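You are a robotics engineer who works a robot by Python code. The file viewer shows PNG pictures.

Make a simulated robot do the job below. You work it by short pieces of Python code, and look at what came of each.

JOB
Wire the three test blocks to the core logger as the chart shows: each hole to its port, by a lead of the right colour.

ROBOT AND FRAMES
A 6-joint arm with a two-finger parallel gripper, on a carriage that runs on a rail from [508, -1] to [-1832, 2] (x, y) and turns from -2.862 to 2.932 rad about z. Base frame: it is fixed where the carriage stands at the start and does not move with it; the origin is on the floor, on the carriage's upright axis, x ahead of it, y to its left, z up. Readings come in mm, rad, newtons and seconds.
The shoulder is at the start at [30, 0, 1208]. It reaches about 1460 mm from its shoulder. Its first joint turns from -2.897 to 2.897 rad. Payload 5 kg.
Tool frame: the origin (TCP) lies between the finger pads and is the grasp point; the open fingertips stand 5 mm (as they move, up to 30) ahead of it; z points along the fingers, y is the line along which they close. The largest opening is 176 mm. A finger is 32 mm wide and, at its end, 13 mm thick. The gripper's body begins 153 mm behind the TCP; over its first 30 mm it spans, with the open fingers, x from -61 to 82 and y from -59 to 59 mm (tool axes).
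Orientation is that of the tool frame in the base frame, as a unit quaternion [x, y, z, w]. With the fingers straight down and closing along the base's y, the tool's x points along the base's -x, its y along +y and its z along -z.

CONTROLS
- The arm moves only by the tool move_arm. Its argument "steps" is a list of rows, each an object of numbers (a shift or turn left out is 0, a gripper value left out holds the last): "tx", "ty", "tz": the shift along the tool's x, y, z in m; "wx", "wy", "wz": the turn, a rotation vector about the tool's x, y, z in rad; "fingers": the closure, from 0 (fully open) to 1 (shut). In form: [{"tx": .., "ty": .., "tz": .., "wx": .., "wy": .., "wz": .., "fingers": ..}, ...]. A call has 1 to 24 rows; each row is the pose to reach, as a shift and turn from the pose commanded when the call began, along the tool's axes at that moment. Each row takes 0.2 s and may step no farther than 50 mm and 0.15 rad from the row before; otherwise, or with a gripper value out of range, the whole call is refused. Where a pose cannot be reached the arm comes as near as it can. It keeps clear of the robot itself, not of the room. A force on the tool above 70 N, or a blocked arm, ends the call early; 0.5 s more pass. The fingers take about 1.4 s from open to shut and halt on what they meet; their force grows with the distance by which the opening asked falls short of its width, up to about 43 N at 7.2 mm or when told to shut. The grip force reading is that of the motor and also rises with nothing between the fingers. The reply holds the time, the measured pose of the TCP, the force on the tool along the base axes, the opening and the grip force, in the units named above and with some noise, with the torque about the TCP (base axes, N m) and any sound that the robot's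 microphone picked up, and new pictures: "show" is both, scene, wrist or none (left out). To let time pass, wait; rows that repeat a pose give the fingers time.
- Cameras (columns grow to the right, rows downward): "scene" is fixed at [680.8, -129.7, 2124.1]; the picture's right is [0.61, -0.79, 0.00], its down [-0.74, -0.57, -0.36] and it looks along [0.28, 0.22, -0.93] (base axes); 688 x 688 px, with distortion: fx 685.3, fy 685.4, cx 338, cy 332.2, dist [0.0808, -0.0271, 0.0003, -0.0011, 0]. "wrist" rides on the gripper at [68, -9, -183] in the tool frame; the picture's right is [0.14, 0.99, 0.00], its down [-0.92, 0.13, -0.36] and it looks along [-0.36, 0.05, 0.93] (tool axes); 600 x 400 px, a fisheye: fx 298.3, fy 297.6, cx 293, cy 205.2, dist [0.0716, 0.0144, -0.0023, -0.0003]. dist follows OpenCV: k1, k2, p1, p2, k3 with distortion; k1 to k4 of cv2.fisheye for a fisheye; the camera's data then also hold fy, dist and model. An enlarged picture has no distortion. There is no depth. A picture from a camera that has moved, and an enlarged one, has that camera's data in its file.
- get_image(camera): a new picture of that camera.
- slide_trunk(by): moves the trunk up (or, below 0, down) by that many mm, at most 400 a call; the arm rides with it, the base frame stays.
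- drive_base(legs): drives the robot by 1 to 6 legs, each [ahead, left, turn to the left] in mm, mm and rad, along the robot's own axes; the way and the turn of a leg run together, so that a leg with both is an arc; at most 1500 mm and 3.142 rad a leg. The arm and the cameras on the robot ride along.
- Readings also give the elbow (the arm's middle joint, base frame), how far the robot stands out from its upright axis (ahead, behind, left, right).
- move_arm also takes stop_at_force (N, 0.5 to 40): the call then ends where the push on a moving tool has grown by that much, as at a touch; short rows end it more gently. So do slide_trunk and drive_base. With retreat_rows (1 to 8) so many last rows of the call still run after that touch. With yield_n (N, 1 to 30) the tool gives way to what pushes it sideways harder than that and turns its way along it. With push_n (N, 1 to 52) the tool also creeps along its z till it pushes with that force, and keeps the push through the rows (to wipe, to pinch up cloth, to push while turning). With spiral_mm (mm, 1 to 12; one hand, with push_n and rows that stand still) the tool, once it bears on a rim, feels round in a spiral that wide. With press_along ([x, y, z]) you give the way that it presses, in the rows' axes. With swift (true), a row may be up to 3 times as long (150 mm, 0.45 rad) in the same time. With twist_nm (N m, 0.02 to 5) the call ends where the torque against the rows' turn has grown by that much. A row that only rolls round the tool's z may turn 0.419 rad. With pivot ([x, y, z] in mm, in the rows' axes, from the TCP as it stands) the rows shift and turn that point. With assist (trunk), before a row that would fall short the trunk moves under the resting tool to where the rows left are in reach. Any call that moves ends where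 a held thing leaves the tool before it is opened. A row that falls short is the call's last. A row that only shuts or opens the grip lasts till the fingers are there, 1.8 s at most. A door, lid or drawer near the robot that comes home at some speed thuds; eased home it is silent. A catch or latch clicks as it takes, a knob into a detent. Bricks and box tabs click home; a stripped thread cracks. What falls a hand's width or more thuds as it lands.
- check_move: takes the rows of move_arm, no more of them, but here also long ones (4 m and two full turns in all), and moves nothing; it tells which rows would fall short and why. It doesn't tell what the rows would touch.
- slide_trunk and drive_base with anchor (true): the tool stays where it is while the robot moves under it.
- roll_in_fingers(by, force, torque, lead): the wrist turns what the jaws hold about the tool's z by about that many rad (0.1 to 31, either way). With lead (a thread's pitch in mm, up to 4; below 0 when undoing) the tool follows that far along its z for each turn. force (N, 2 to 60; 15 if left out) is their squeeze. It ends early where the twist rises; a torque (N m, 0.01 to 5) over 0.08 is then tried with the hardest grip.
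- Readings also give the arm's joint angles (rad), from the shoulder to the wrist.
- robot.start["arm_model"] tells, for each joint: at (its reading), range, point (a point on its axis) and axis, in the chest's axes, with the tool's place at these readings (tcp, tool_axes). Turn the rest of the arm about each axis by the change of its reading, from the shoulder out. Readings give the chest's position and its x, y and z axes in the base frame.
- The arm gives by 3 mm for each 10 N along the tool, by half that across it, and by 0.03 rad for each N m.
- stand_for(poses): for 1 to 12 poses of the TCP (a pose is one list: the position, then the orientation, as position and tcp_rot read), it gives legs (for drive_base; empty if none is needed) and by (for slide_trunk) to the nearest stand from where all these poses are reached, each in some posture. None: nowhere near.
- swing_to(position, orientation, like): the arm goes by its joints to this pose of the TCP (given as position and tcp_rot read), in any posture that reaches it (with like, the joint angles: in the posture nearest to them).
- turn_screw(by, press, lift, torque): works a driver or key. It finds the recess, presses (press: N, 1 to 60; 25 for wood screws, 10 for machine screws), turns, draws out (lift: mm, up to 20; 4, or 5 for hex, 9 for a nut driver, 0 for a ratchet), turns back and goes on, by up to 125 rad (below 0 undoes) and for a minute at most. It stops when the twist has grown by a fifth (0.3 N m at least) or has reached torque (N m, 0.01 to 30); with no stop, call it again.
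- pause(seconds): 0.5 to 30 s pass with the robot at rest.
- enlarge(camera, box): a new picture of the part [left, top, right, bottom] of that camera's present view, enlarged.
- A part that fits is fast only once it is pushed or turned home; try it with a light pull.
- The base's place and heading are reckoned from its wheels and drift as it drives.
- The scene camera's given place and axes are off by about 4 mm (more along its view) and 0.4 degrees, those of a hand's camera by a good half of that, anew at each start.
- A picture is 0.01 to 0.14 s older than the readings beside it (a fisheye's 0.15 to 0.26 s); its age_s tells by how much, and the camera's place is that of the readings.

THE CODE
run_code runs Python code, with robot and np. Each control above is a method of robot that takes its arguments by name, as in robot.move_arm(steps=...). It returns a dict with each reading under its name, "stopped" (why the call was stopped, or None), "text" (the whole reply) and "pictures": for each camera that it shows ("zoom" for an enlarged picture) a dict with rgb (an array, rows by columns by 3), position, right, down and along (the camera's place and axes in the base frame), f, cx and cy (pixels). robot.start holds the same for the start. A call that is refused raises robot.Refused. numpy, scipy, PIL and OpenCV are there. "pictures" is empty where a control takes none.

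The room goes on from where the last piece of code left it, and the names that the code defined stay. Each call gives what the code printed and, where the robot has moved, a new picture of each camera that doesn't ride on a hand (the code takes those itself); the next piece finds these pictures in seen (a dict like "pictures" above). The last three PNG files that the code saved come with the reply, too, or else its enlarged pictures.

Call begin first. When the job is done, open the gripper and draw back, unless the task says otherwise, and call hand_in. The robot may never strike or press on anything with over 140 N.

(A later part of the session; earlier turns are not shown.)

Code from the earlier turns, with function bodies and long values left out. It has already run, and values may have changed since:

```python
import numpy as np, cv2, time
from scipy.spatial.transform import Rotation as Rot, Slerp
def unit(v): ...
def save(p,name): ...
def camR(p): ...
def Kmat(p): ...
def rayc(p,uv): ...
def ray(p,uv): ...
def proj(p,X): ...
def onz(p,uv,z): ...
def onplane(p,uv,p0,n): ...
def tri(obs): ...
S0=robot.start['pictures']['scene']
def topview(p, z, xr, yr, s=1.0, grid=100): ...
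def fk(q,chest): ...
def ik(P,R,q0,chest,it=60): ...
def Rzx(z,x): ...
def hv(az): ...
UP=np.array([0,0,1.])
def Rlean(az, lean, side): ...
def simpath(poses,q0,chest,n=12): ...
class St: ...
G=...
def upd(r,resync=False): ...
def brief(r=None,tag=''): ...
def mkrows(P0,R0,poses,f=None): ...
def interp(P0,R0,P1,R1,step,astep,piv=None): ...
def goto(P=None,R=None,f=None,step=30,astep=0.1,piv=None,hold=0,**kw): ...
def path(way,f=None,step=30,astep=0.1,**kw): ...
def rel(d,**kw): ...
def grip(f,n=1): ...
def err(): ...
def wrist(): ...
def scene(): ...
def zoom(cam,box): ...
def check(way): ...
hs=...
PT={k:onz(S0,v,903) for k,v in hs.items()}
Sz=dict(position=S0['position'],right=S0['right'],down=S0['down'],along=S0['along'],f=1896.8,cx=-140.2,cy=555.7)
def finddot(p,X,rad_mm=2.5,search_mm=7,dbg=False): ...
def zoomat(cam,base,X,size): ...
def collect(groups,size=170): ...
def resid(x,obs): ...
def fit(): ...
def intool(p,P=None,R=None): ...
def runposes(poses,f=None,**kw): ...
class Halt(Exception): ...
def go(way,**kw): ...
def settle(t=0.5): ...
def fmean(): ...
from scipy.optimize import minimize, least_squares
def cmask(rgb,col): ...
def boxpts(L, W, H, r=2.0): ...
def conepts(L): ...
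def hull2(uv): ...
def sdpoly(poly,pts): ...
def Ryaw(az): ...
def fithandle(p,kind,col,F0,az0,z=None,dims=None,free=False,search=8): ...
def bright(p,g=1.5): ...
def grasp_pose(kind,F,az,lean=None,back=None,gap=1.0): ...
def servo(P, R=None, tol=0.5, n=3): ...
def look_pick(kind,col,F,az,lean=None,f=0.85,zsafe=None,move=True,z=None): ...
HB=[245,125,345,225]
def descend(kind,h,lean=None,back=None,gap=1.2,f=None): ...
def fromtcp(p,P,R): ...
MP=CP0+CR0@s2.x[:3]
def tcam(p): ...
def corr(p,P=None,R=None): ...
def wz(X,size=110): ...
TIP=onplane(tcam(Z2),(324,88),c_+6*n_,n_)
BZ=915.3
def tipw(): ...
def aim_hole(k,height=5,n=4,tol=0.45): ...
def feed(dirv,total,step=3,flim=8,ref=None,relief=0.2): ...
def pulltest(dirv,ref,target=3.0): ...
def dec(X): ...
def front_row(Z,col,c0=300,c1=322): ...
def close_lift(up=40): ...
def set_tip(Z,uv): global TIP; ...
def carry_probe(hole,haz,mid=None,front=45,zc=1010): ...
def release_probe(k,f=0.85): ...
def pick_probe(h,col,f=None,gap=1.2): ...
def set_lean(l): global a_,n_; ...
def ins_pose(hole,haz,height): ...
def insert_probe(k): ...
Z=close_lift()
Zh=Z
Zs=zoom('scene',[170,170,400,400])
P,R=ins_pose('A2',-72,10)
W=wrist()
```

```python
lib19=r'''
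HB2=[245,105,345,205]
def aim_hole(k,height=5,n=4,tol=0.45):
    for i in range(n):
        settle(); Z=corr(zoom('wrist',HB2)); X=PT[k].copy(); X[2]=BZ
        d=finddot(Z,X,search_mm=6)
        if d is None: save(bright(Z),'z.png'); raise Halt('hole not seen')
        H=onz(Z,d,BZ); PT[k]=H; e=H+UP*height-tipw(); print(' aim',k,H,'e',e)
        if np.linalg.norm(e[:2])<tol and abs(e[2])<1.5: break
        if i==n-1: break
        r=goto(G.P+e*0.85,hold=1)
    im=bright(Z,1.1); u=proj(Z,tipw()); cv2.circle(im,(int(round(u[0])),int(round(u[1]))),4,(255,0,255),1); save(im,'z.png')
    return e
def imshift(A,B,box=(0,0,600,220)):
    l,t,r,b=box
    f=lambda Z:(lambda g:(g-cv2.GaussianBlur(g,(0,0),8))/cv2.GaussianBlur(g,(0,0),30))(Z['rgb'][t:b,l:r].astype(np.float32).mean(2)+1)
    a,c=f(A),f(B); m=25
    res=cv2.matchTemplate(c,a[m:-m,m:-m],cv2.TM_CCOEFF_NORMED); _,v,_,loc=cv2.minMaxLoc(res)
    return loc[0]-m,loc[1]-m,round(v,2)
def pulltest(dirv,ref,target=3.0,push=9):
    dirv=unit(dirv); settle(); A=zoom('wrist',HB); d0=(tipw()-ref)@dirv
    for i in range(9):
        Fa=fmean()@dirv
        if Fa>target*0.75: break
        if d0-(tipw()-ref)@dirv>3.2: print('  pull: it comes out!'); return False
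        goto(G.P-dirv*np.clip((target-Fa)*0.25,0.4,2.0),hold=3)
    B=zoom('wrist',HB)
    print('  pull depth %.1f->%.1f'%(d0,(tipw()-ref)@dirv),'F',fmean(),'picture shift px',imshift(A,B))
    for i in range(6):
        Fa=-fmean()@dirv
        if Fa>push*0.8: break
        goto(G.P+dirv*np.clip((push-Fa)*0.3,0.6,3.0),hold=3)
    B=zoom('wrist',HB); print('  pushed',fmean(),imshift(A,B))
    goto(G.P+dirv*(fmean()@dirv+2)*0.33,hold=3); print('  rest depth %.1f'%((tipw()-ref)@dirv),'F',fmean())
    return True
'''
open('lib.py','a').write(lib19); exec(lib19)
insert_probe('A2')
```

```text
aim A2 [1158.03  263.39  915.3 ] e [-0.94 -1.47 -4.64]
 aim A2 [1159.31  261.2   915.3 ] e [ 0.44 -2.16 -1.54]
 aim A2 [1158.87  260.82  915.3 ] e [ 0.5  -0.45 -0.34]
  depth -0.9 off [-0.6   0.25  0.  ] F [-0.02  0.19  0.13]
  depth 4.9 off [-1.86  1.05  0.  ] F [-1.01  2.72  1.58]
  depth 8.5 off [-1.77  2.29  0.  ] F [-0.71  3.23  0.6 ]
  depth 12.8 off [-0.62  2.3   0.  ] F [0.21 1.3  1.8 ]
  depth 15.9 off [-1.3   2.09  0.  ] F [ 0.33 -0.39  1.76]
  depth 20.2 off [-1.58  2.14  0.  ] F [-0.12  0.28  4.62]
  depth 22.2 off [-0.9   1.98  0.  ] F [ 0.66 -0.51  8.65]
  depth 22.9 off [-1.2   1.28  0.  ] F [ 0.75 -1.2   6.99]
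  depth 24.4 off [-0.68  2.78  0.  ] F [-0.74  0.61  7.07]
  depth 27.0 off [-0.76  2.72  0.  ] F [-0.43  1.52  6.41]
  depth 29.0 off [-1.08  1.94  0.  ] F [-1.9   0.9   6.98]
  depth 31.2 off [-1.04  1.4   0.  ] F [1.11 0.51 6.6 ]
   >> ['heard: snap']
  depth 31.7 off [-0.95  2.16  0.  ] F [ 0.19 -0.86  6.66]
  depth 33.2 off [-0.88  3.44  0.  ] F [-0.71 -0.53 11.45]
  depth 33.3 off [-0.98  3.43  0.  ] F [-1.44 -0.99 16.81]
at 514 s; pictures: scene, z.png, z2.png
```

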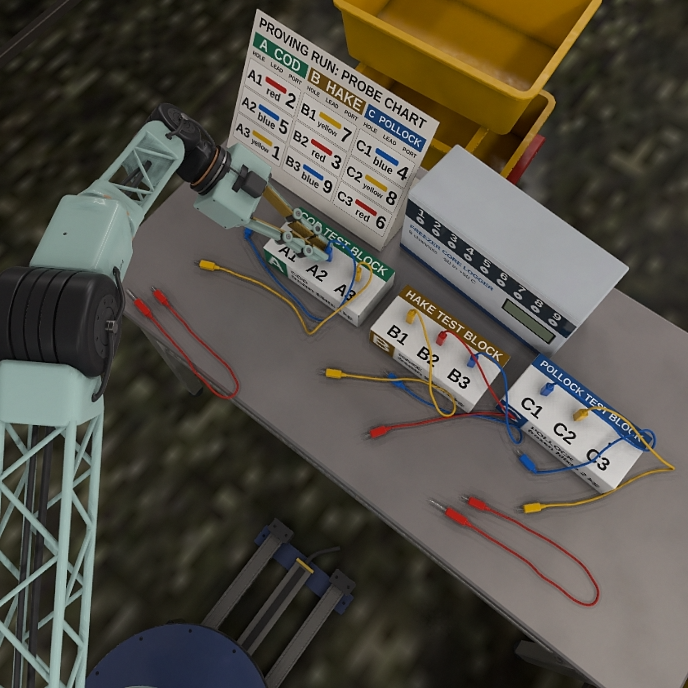

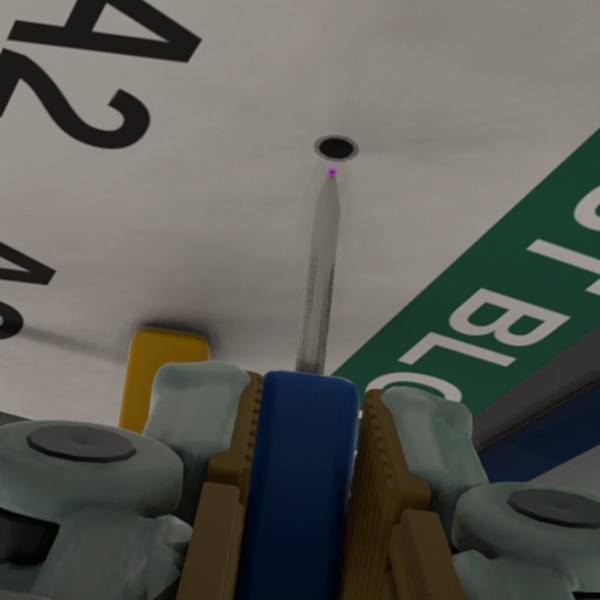

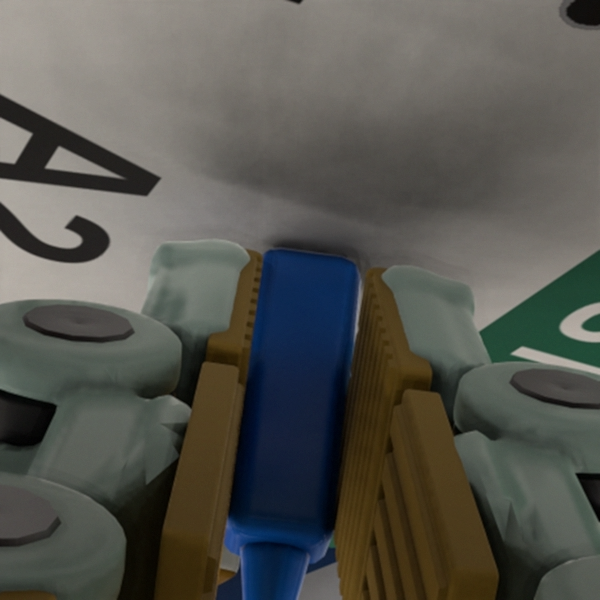

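```python
release_probe('A2'); upd(G.last,True); set_lean(45)
go([(G.P+UP*40+[-70,20,0],None),([930,450,1060],Rlean(85,0,1))])
h=look_pick('probe','red',[873,528],77,zsafe=1000,f=0.85)
```

```text
pull depth 33.3->34.0 F [-1.25  0.86 -3.9 ] picture shift px (1, -5, 0.95)
  pushed [-1.65  0.79  8.55] (0, -2, 0.98)
  rest depth 34.1 F [-0.25 -0.76  4.55]
 t 523.8 P [1149.6, 289.2, 950.9] F [-0.6, 0.1, 0.9] w 26.7 g 0.1 stop None
fit [870.87 529.35 856.5 ] 79.9 fill 0.997
at 534 s; pictures: scene, z2.png, z.png, w.png
```

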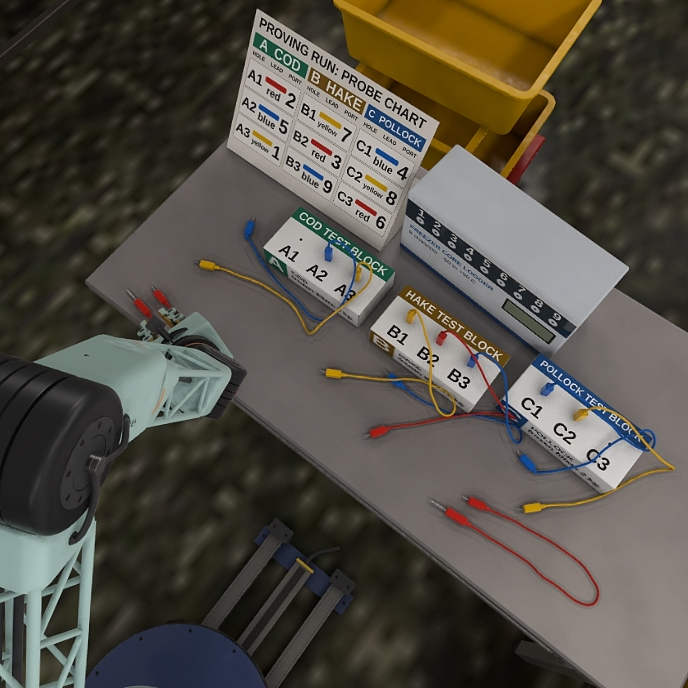

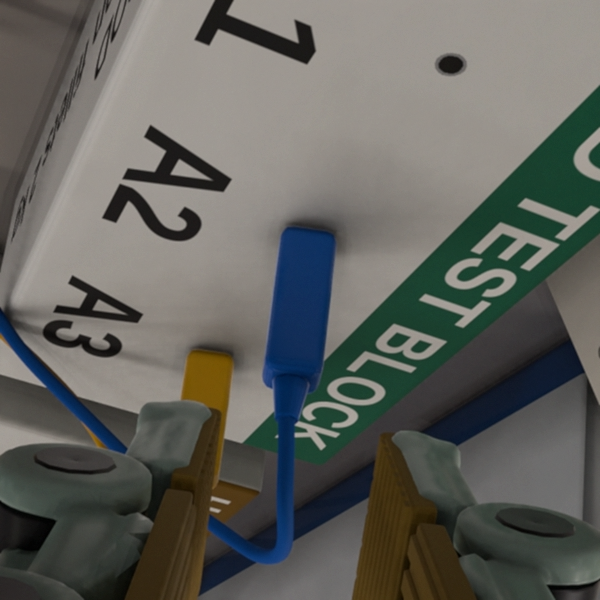

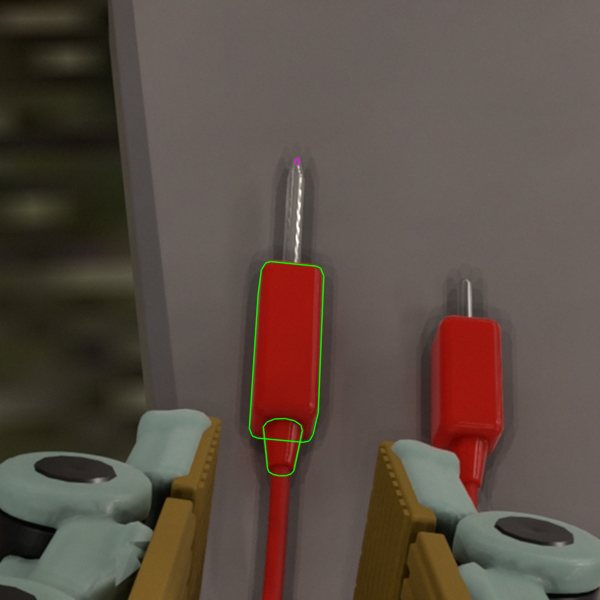

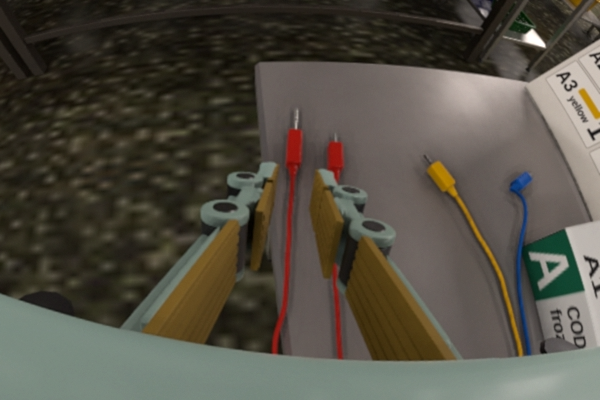

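```python
Z=pick_probe(h,'red',gap=0.8)
```

```text
at grasp, residual [ 2.41  0.43 -0.58] F [-0.5, -1.0, 0.9]
front row 264
closed t 542.1 P [862.5, 492.8, 882.9] F [-0.7, 0.2, -0.1] w 14.2 g 42.5 stop None
lifted t 543.4 P [863.7, 493.1, 922.8] F [0.1, 0.2, -0.1] w 14.2 g 42.6 stop None
front row 265
at 544 s; pictures: scene, z.png
```

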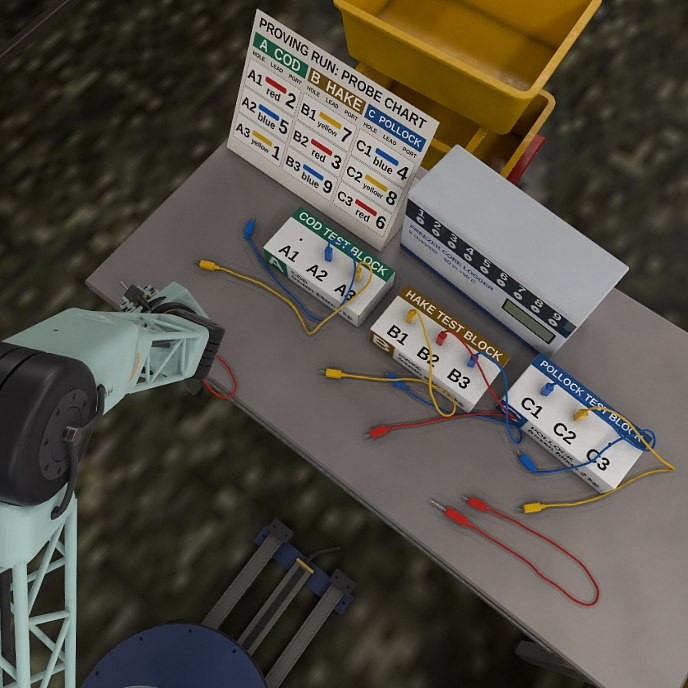

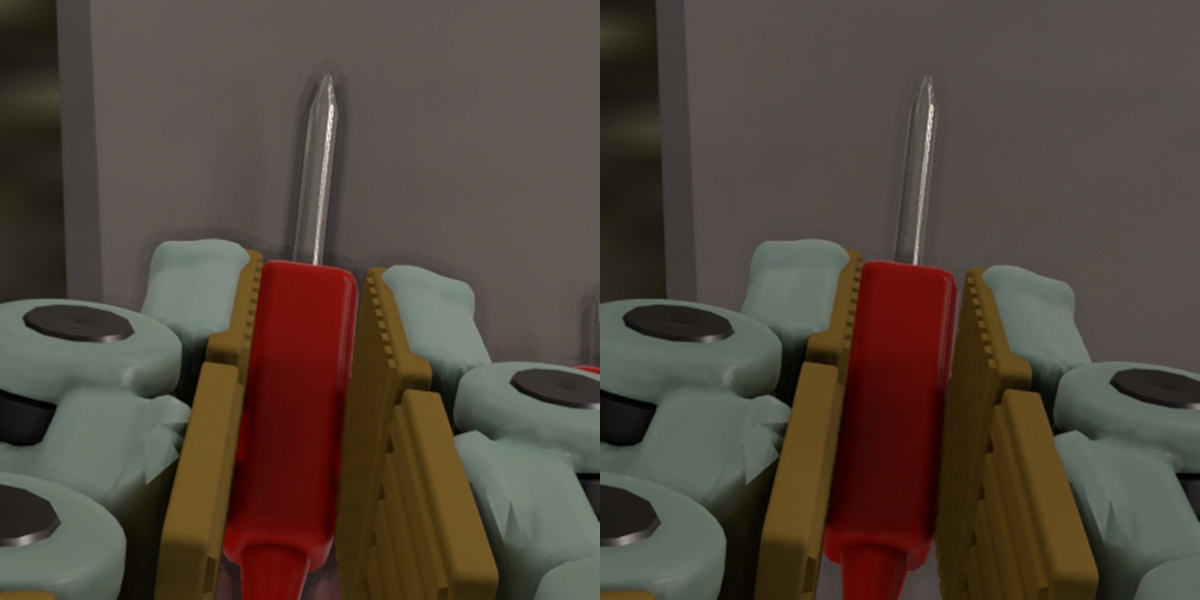

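```python
set_tip(Z,(328,74)); PT['A1']=PT['A1']+[0,-2,0]
carry_probe('A1',-78); upd(G.last,True)
insert_probe('A1')
```

```text
TIP [31.64 -0.18 68.56] [61.66 -0.18  5.71]
 t 551.2 P [1153.9, 359.6, 995.6] F [-0.5, 0.0, -0.1] w 14.2 g 43.0 stop None
 aim A1 [1158.38  332.33  915.3 ] e [-1.   -1.87 -5.3 ]
 aim A1 [1157.68  332.63  915.3 ] e [0.   0.56 0.23]
  depth -1.2 off [ 0.8  -0.46  0.  ] F [ 0.01  0.05 -0.32]
  depth 3.0 off [-0.5  -0.86  0.  ] F [-0.12  0.42 -0.23]
  depth 6.6 off [-0.12  0.75  0.  ] F [-1.45  2.21  1.38]
  depth 10.7 off [-0.49  1.29  0.  ] F [-0.38  0.75  0.74]
  depth 13.1 off [-0.05 -0.31  0.  ] F [-0.42  0.44  3.38]
  depth 18.5 off [ 0.01 -0.57  0.  ] F [-1.21  1.97  1.55]
  depth 20.0 off [-1.13 -0.2   0.  ] F [-0.62  0.42  5.65]
  depth 20.6 off [ 0.27 -0.08  0.  ] F [0.31 2.6  7.8 ]
  depth 24.7 off [1.28 0.83 0.  ] F [-0.27  0.21  6.99]
  depth 25.0 off [0.78 1.53 0.  ] F [-0.9   0.2   7.36]
  depth 26.9 off [-0.22  0.73  0.  ] F [-0.97  0.11  6.95]
  depth 29.2 off [0.38 0.43 0.  ] F [-0.4   0.2   7.36]
  depth 30.2 off [0.58 0.03 0.  ] F [-0.37 -0.29  6.83]
   >> ['heard: snap']
  depth 32.7 off [0.97 1.11 0.  ] F [-1.12 -0.01  6.86]
  depth 33.0 off [ 0.13 -0.21  0.  ] F [-0.92  0.03  9.26]
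  depth 33.2 off [0.02 0.07 0.  ] F [-0.51 -1.24 15.9 ]
at 573 s; pictures: scene, w.png, z.png, z2.png
```

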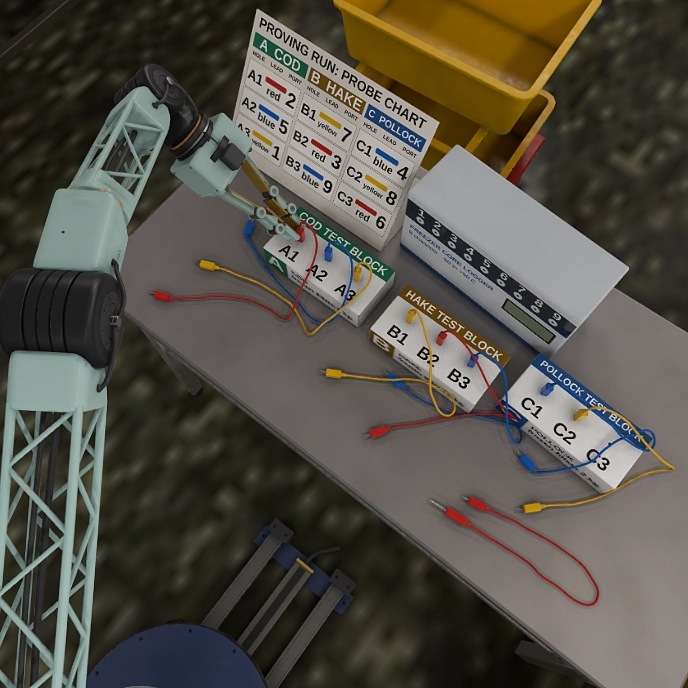

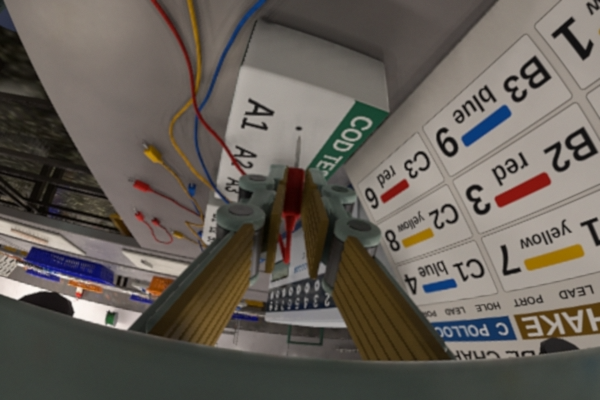

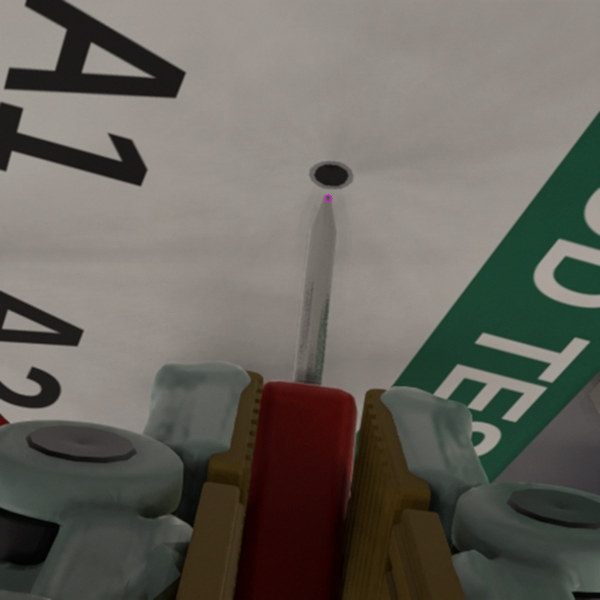

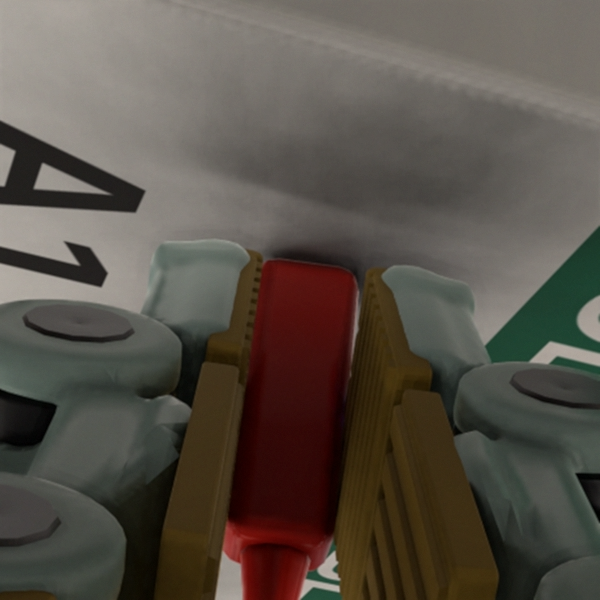

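```python
release_probe('A1'); upd(G.last,True)
go([(G.P+UP*60+[-70,20,0],None),([900,560,1120],Rlean(0,0,-1))])
# refine the scene camera on known holes and ports
ob=[(S0,hs[k],PT[k]*[1,1,0]+[0,0,BZ]) for k in hs]+[(Sz,(87,247),PT['1']),(Sz,(450,528),PT['9'])]
def scorr(p,c=None):
    c=SC if c is None else c
    R=camR(p); q=dict(p); q['position']=np.array(p['position'])+R@c[:3]; q['right'],q['down'],q['along']=(R@Rot.from_rotvec(c[3:]).as_matrix()).T; return q
f=lambda c:np.r_[np.ravel([(proj(scorr(p,c),X)-uv)*1300/p['f'] for p,uv,X in ob]),c[:3]/4,c[3:]/0.007]
ss=least_squares(f,np.zeros(6)); SC=ss.x; print(SC[:3],np.degrees(SC[3:]),np.sqrt((ss.fun[:-6]**2).mean()))
Za_=scorr(zoom('scene',[130,190,410,470])); Zb_=scorr(zoom('scene',[300,260,620,580]))
save(bright(topview(Za_,857,(840,1300),(100,620),1.6,50),1.2),'z.png')
save(bright(topview(Zb_,857,(840,1400),(-400,200),1.5,50),1.2),'z2.png')
```

```text
pull depth 33.2->33.1 F [-0.52  0.09 -2.74] picture shift px (1, -3, 0.97)
  pushed [-0.22  0.07  8.34] (0, -1, 0.98)
  rest depth 33.0 F [-0.59 -0.32  3.63]
 t 581.8 P [1154.2, 358.2, 950.9] F [0.0, 0.3, -0.1] w 26.0 g 0.1 stop None
[-2.86 -0.57  2.19] [-0.1   0.13  0.11] 1.9414677136667466
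at 590 s; pictures: scene, z.png, z2.png
```

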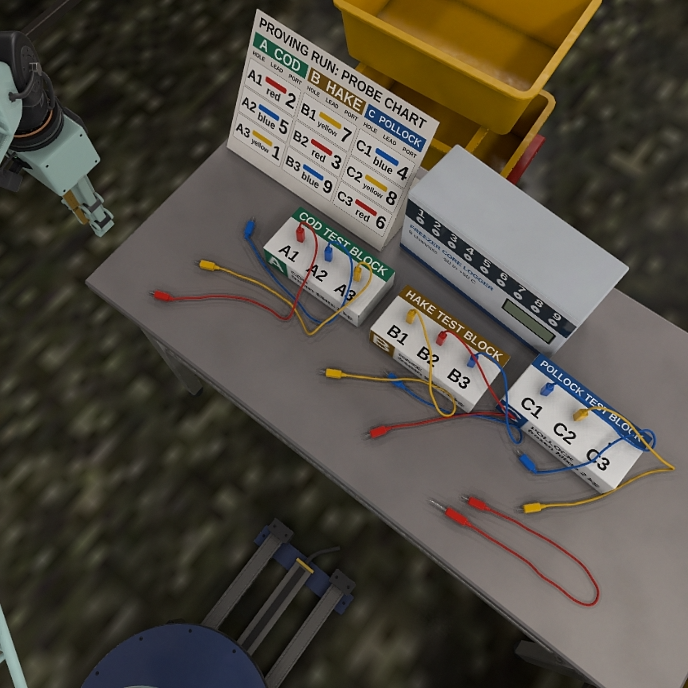

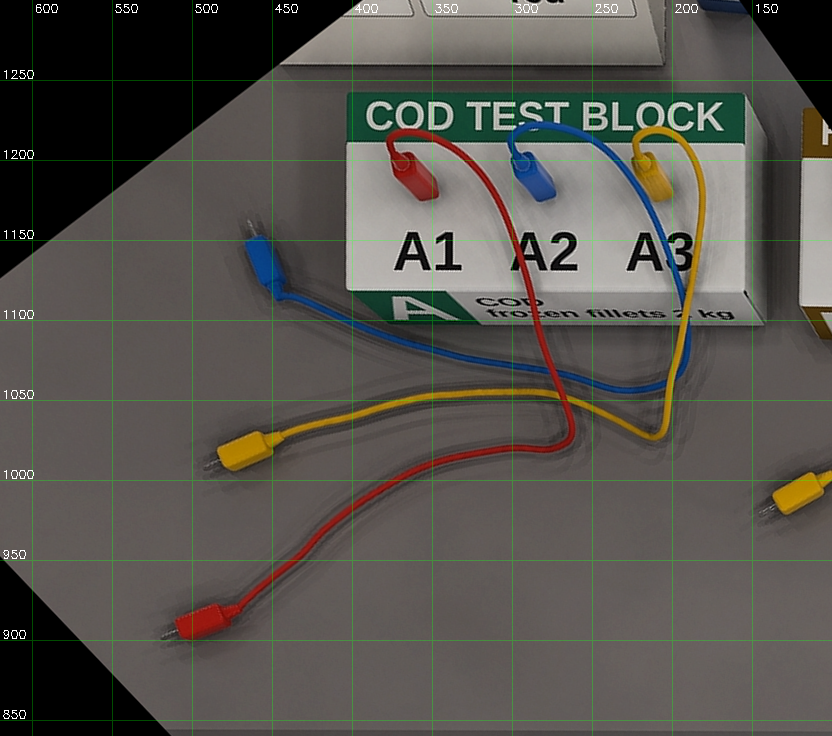

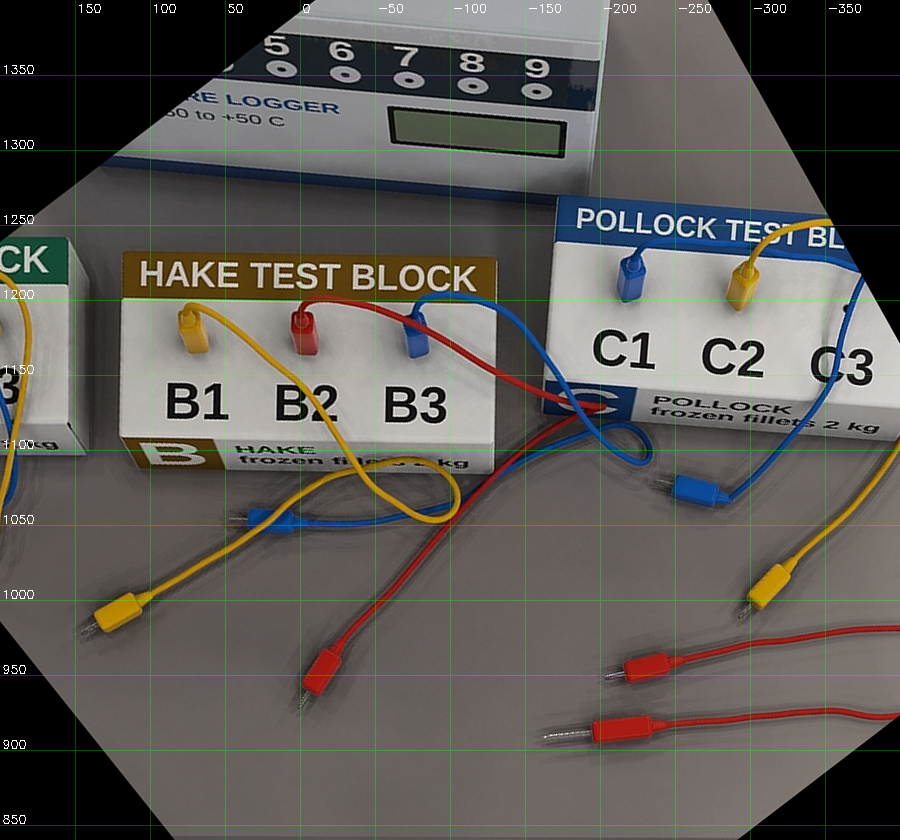

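```python
h=look_pick('plug','red',[907,508],110,zsafe=1000,f=0.85); print(G.last['joint angles'])
```

```text
fit [903.01 511.28 856.5 ] 111.3 fill 0.997
[-0.527, 0.723, 0.0, 1.649, 0.504, 0.77, -1.751]
at 596 s; pictures: scene, z.png, w.png
```

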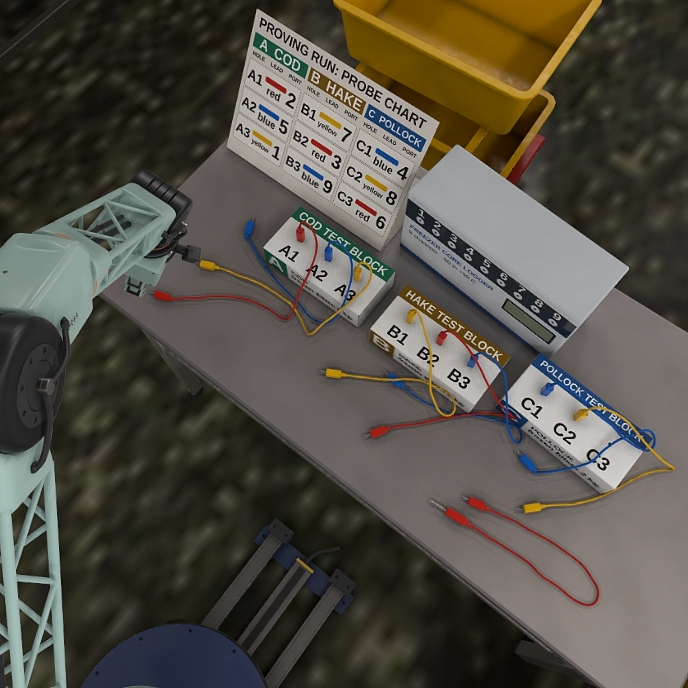

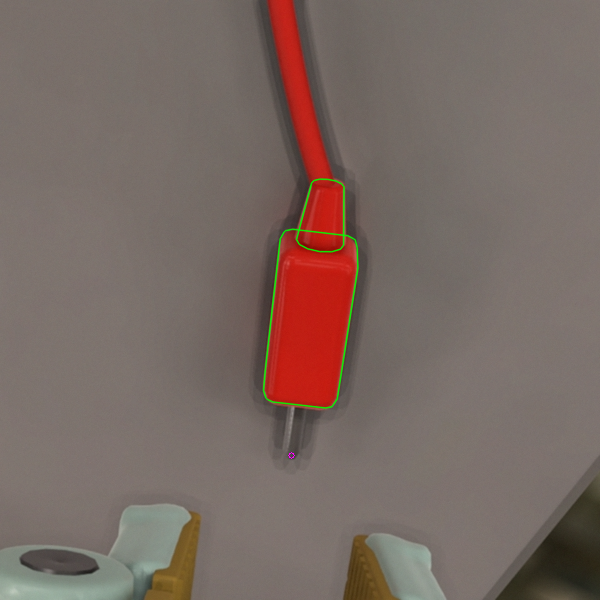

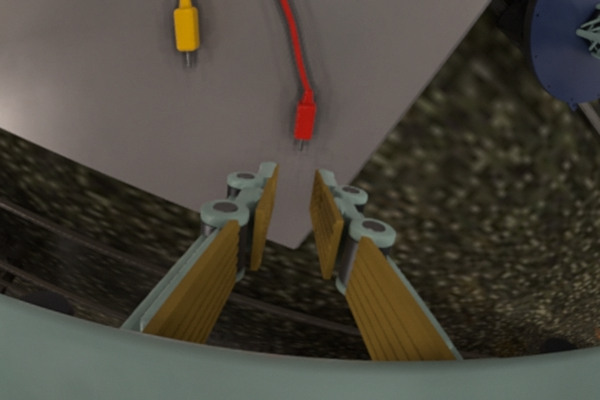

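```python
lib20=r'''
PB=[243,150,343,250]
cp_=np.array([16,0,29.])
def plug_axes(lean=20):
    r=np.radians(lean); return np.array([-np.cos(r),0,np.sin(r)]),np.array([-np.sin(r),0,-np.cos(r)])
def descend_plug(h,col,gap=0.8,f=None,back=34.5,lean=20):
    P,R=grasp_pose('plug',h['F'],h['az'],lean,back,gap)
    go([(P+UP*28,R),(P+UP*17,R)],step=15,f=f)
    settle(); servo(P+UP*17,R,tol=1.0,n=1)
    r=goto(G.P+(P-G.Pm)*[0,0,1]+UP*1.5,step=3,stop_at_force=5,hold=1)
    if not r['stopped']: servo(P,R,tol=0.8,n=1)
    print('at grasp, residual',P-G.Pm,'F',G.last['contact_force'])
    G.kind='plug';G.h=h;G.plean=lean
    settle(); Z=corr(zoom('wrist',PB))
    a,n=plug_axes(lean)
    m=cmask(Z['rgb'],col)[:,292:306].all(1); run=np.convolve(m,np.ones(60),'valid')>=59
    if run.any():
        fr=np.nonzero(run)[0].max()+59
        X=onplane(tcam(Z),(299,fr),cp_+11.5*n,n); bk=(X-cp_)@a+1.0; print('front row',fr,'back %.1f'%bk)
    else: bk=None
    save(bright(Z),'z.png'); return Z,bk
def close_plug(up=40):
    grip(0.91,1); grip(1.0,2); brief(tag='closed')
    G.zgrasp=G.Pm.copy(); G.Rgrasp=G.Rm.copy()
    Z0=zoom('wrist',PB)
    go([(G.P+UP*up,None)],step=10); brief(tag='lifted')
    settle(); Z=zoom('wrist',PB); im=np.hstack([bright(Z0,1.5),bright(Z,1.5)]); save(im,'z.png')
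    return Z
def set_ptip(Z,uv):
    global TIP
    a,n=plug_axes(G.plean); c=G.zgrasp+G.Rgrasp@cp_; hh=856.8-c[2]
    TIP=onplane(tcam(Z),uv,cp_+hh*n,n); print('TIP',TIP,(TIP-cp_)@a,hh); return TIP
'''
open('lib.py','a').write(lib20); exec(lib20)
Z,bk=descend_plug(h,'red')
```

```text
at grasp, residual [0.28 0.3  0.22] F [-0.2, -0.3, -0.5]
front row 365 back 36.4
at 602 s; pictures: scene, z.png
```

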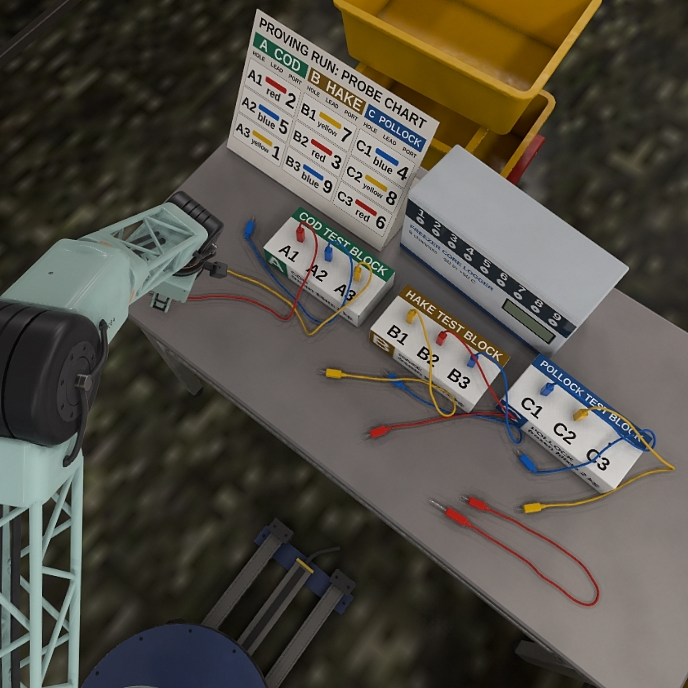

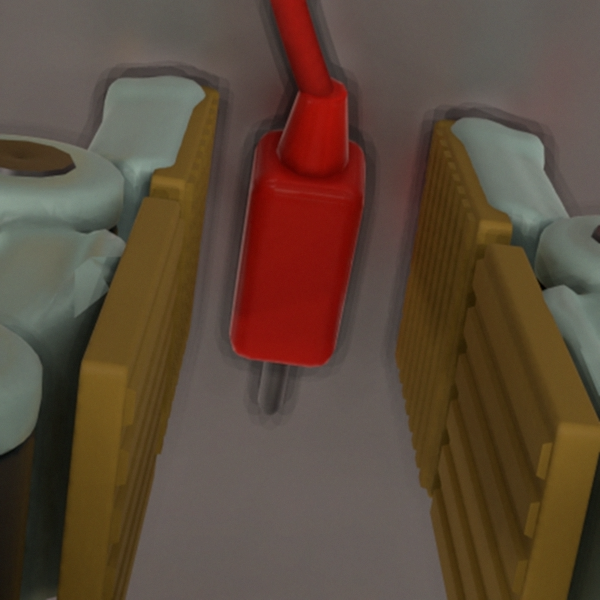

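```python
Z=close_plug()
```

```text
closed t 603.0 P [913.4, 483.8, 883.4] F [0.3, -0.7, -0.1] w 14.0 g 43.2 stop None
lifted t 604.3 P [912.7, 483.4, 924.5] F [-0.2, 0.8, -0.3] w 3.9 g 1.2 stop None
at 605 s; pictures: scene, z.png
```

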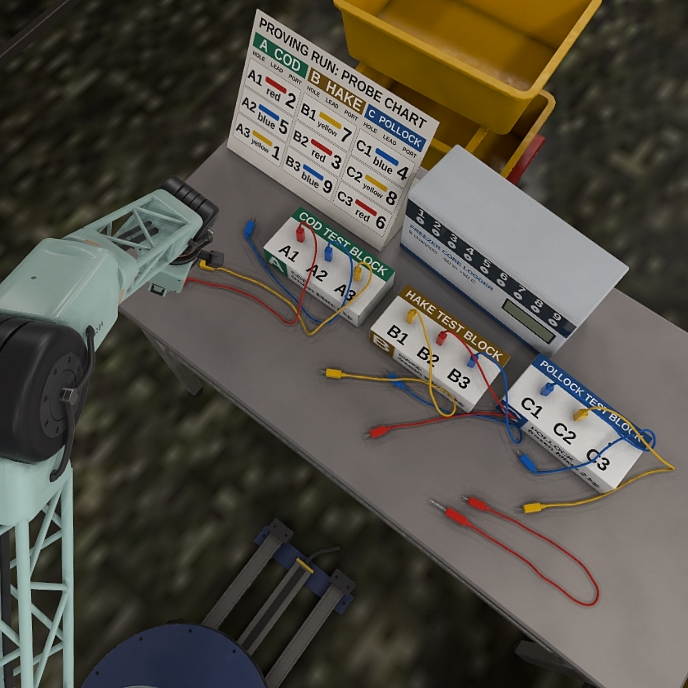

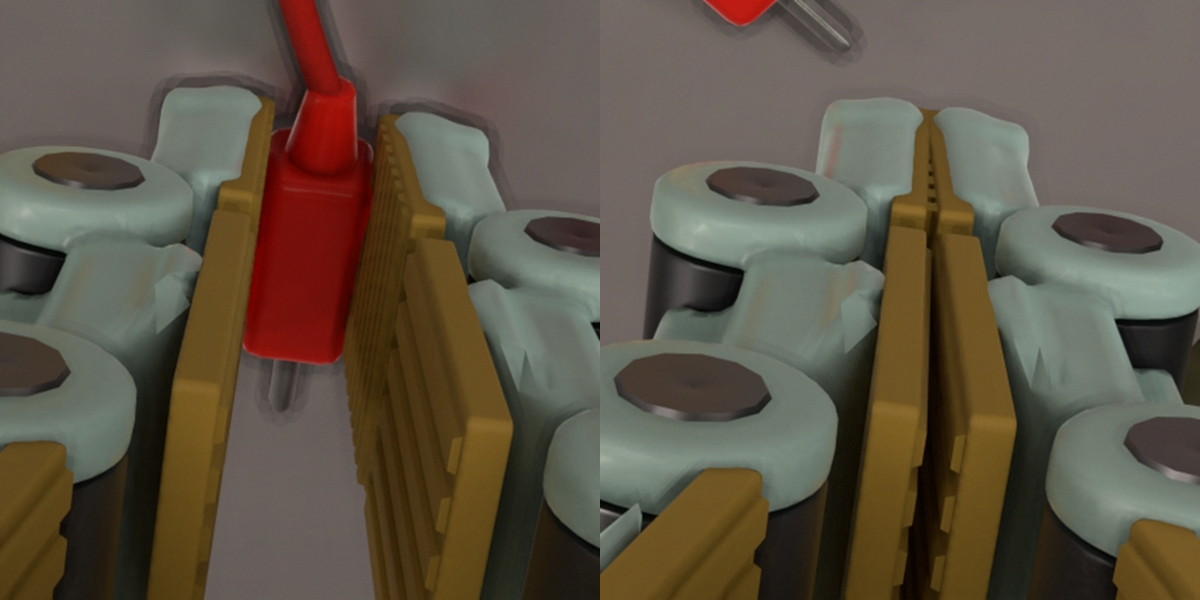

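```python
grip(0.85,1)
go([(G.P+UP*40,Rlean(111,5,-1))]); settle()
Z,W=wz([915,490,857],160); save(bright(topview(Z,857,(860,980),(420,560),5,20),1.4),'z.png'); save(W,'w.png')
```

```text
at 607 s; pictures: scene, z.png, w.png
```

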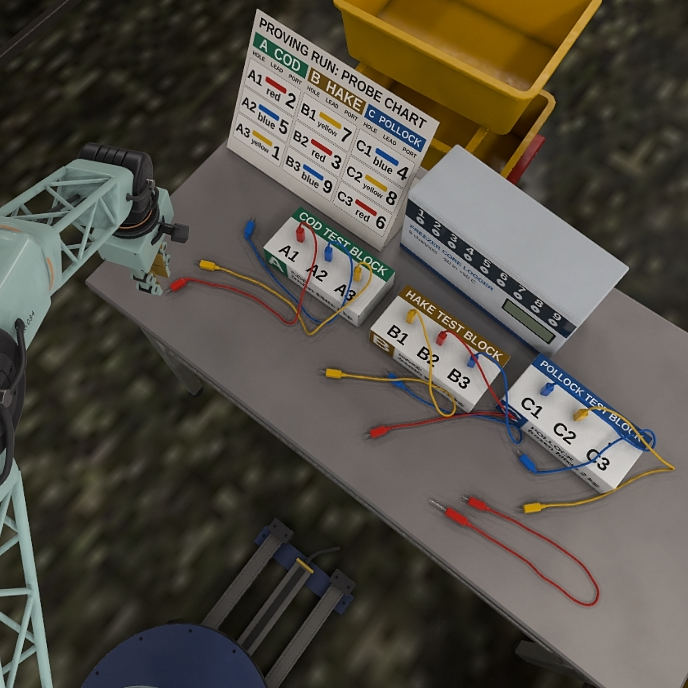

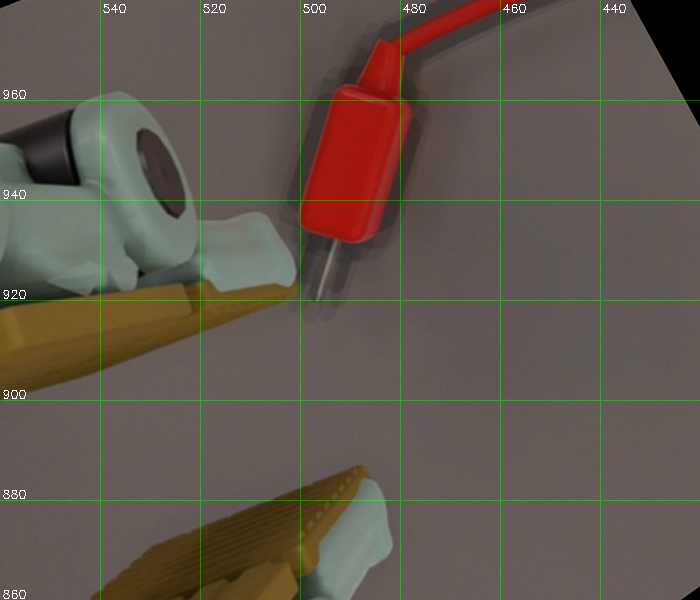

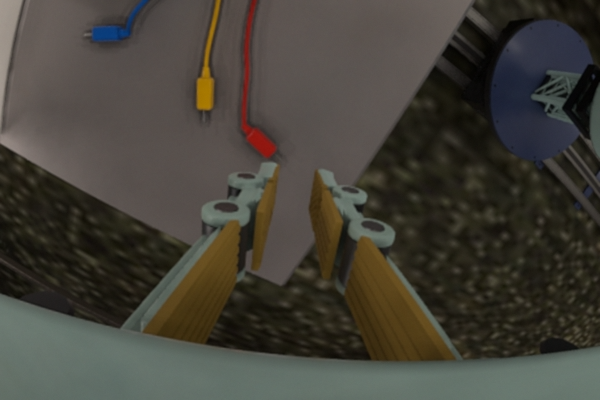

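```python
h=look_pick('plug','red',[934,492],163,lean=6,f=0.85); print(G.last['joint angles'])
Z,bk=descend_plug(h,'red',gap=0.3,back=34.5,lean=6)
```

```text
fit [931.56 493.32 856.5 ] 163.2 fill 0.998
[-0.599, 0.759, 0.0, 1.52, 0.101, 0.927, -2.304]
at grasp, residual [-0.24 -0.93 -0.79] F [0.0, 1.2, -1.0]
front row 381 back 35.7
at 615 s; pictures: scene, w.png, z.png
```

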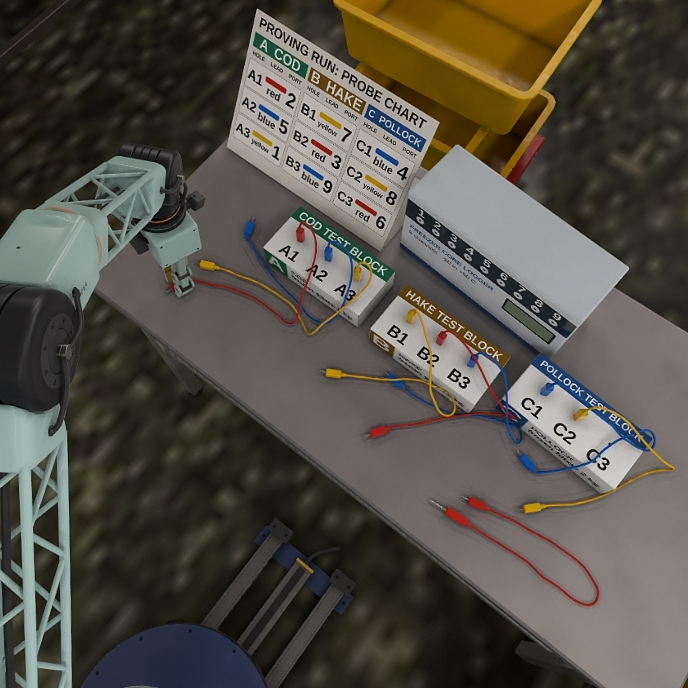

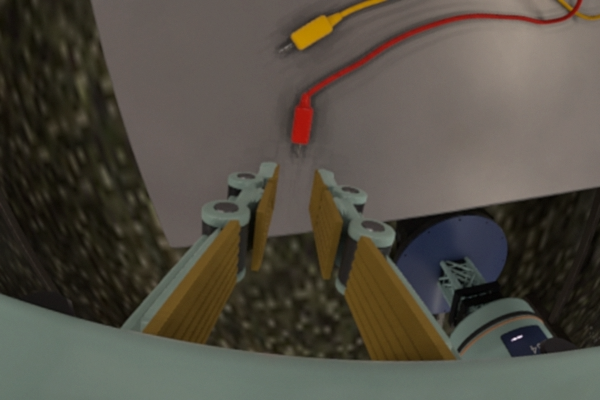

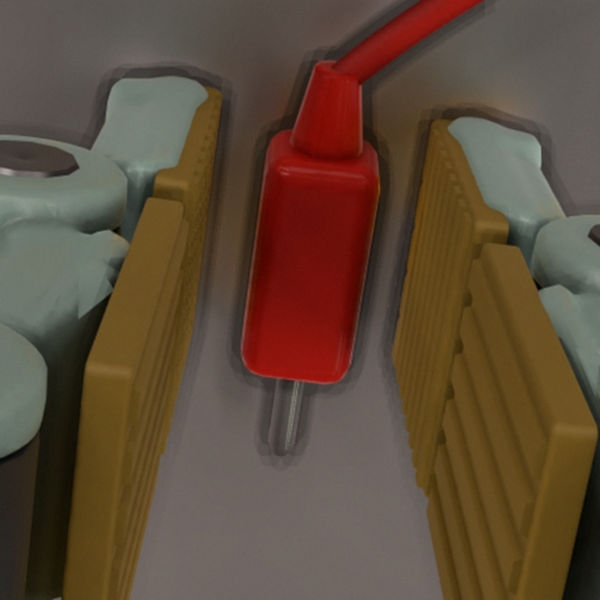

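```python
q=tcam(Z); a,n=plug_axes(6)
for uv in[(394,358),(193,330),(432,121),(221,92)]: print(onplane(q,uv,np.array([0,0,29.]),[0,0,1]))
print(proj(q,np.array([-16,13,29.])),proj(q,np.array([16,13,29.])))
r=goto(G.P-UP*4,step=0.7,stop_at_force=3); brief(); settle(); print(fmean())
goto(G.P+UP*0.5-hv(h['az'])*0.7,hold=1); brief()
Z=close_plug(25)
```

```text
[-17.99  13.41  29.  ]
[-17.71 -13.14  29.  ]
[14.12 13.12 29.  ]
[ 14.16 -13.35  29.  ]
[393.26 343.64] [433.52 106.24]
   >> ["stopped in row 6: the force on the tool changed by as much as was asked; the commanded pose now lies on the row's line, as far along as the tool got"]
STOPPED: stopped in row 6: the force on the tool changed by as much as was asked; the commanded pose now lies on the row's line, as far along as the tool got
 t 617.0 P [951.5, 487.0, 879.8] F [0.1, 0.1, 1.2] w 25.7 g 0.1 stop stopped in row 6: the force on the tool changed by as much as was asked; the commanded pose now lies on the row's line, as far along as the tool got
[-0.37  0.03  0.55]
 t 617.9 P [953.9, 488.6, 881.1] F [0.4, 0.8, 0.7] w 25.7 g 0.0 stop None
closed t 619.3 P [953.4, 487.3, 881.2] F [1.0, 0.5, -0.2] w 13.9 g 42.3 stop None
lifted t 620.4 P [954.5, 487.0, 905.2] F [-0.1, 0.4, -0.1] w 13.9 g 42.5 stop None
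at 621 s; pictures: scene, z.png
```

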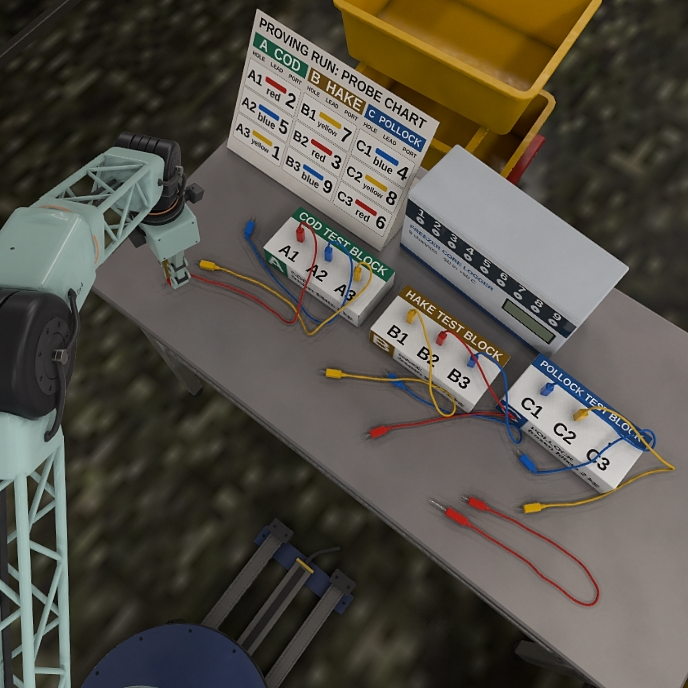

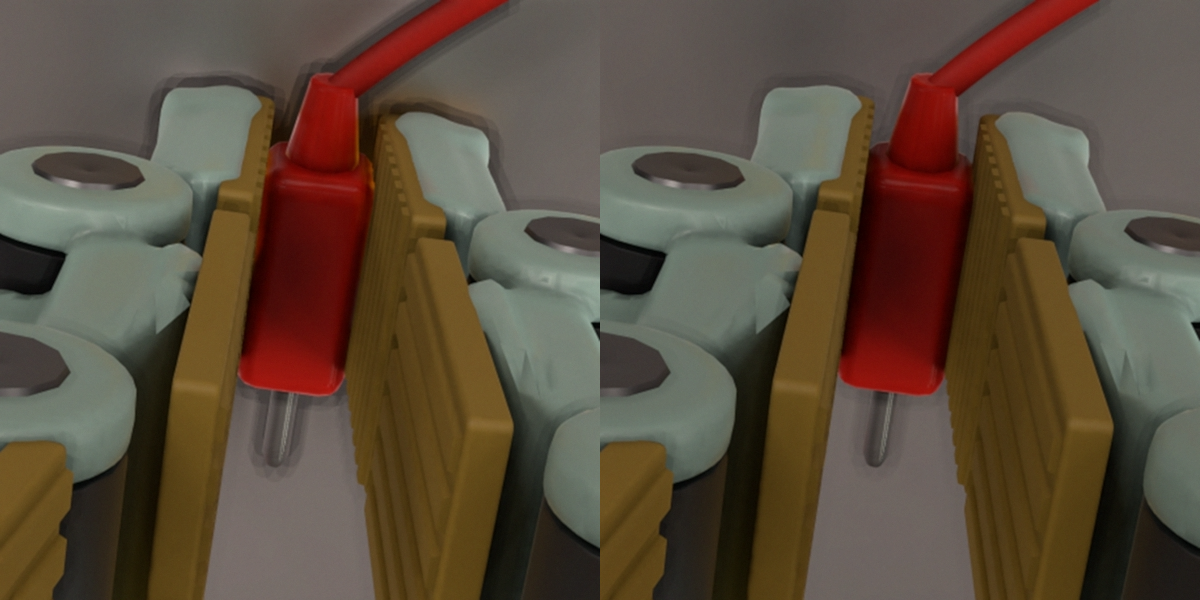

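```python
MP_old=MP.copy(); MP[0]+=1.9
set_ptip(Z,(274,463))
lib21=r'''
LAZ=-5.2; LN=hv(LAZ)
def port_pose(k,dist):
    R=Rlean(LAZ,G.plean,-1); return PT[k]-LN*dist-R@TIP,R
def holding():
    if G.last['gripper_width']<11: raise Halt('lost it')
def carry_plug(k,mids,zc=1075,force=6):
    P,R=port_pose(k,14); az=G.h['az']; w=[(G.P+UP*45,None)]
    for i,m in enumerate(mids):
        s=(i+1)/(len(mids)+0.5); w.append((np.array(m,float) if len(m)==3 else np.r_[m,zc],Rlean(az+(LAZ-az)*s,G.plean,-1)))
    A=P-LN*25; w+=[(np.r_[A[:2],zc],R),(P-LN*10+UP*15,R),(P,R)]
    if not check(w): raise Halt('check')
    for x in w:
        r=path([x],step=12,astep=0.07,stop_at_force=force); holding()
        if r['stopped']: brief(); raise Halt('force')
    settle(); upd(G.last,True); brief()
    W=wrist(); save(W,'w.png')
'''
open('lib.py','a').write(lib21); exec(lib21)
carry_plug('2',[[1010,400,1020],[1090,250]])
Z=corr(zoom('wrist',[235,170,335,270])); save(bright(Z),'z.png')
print(proj(Z,tipw()),proj(Z,PT['2']),finddot(Z,PT['2'],dbg=True))
```

```text
TIP [-32.84  -0.21  27.97] 48.46348335989 6.127841251713676
 t 647.5 P [1244.1, 117.4, 1023.3] F [-0.2, 0.3, -0.2] w 13.9 g 42.8 stop None
[322.7  340.59] [305.82 412.22] (np.float64(1.9376074543314286), array([301.85, 398.47]), np.float64(9.709635318200268))
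at 648 s; pictures: scene, w.png, z.png
```

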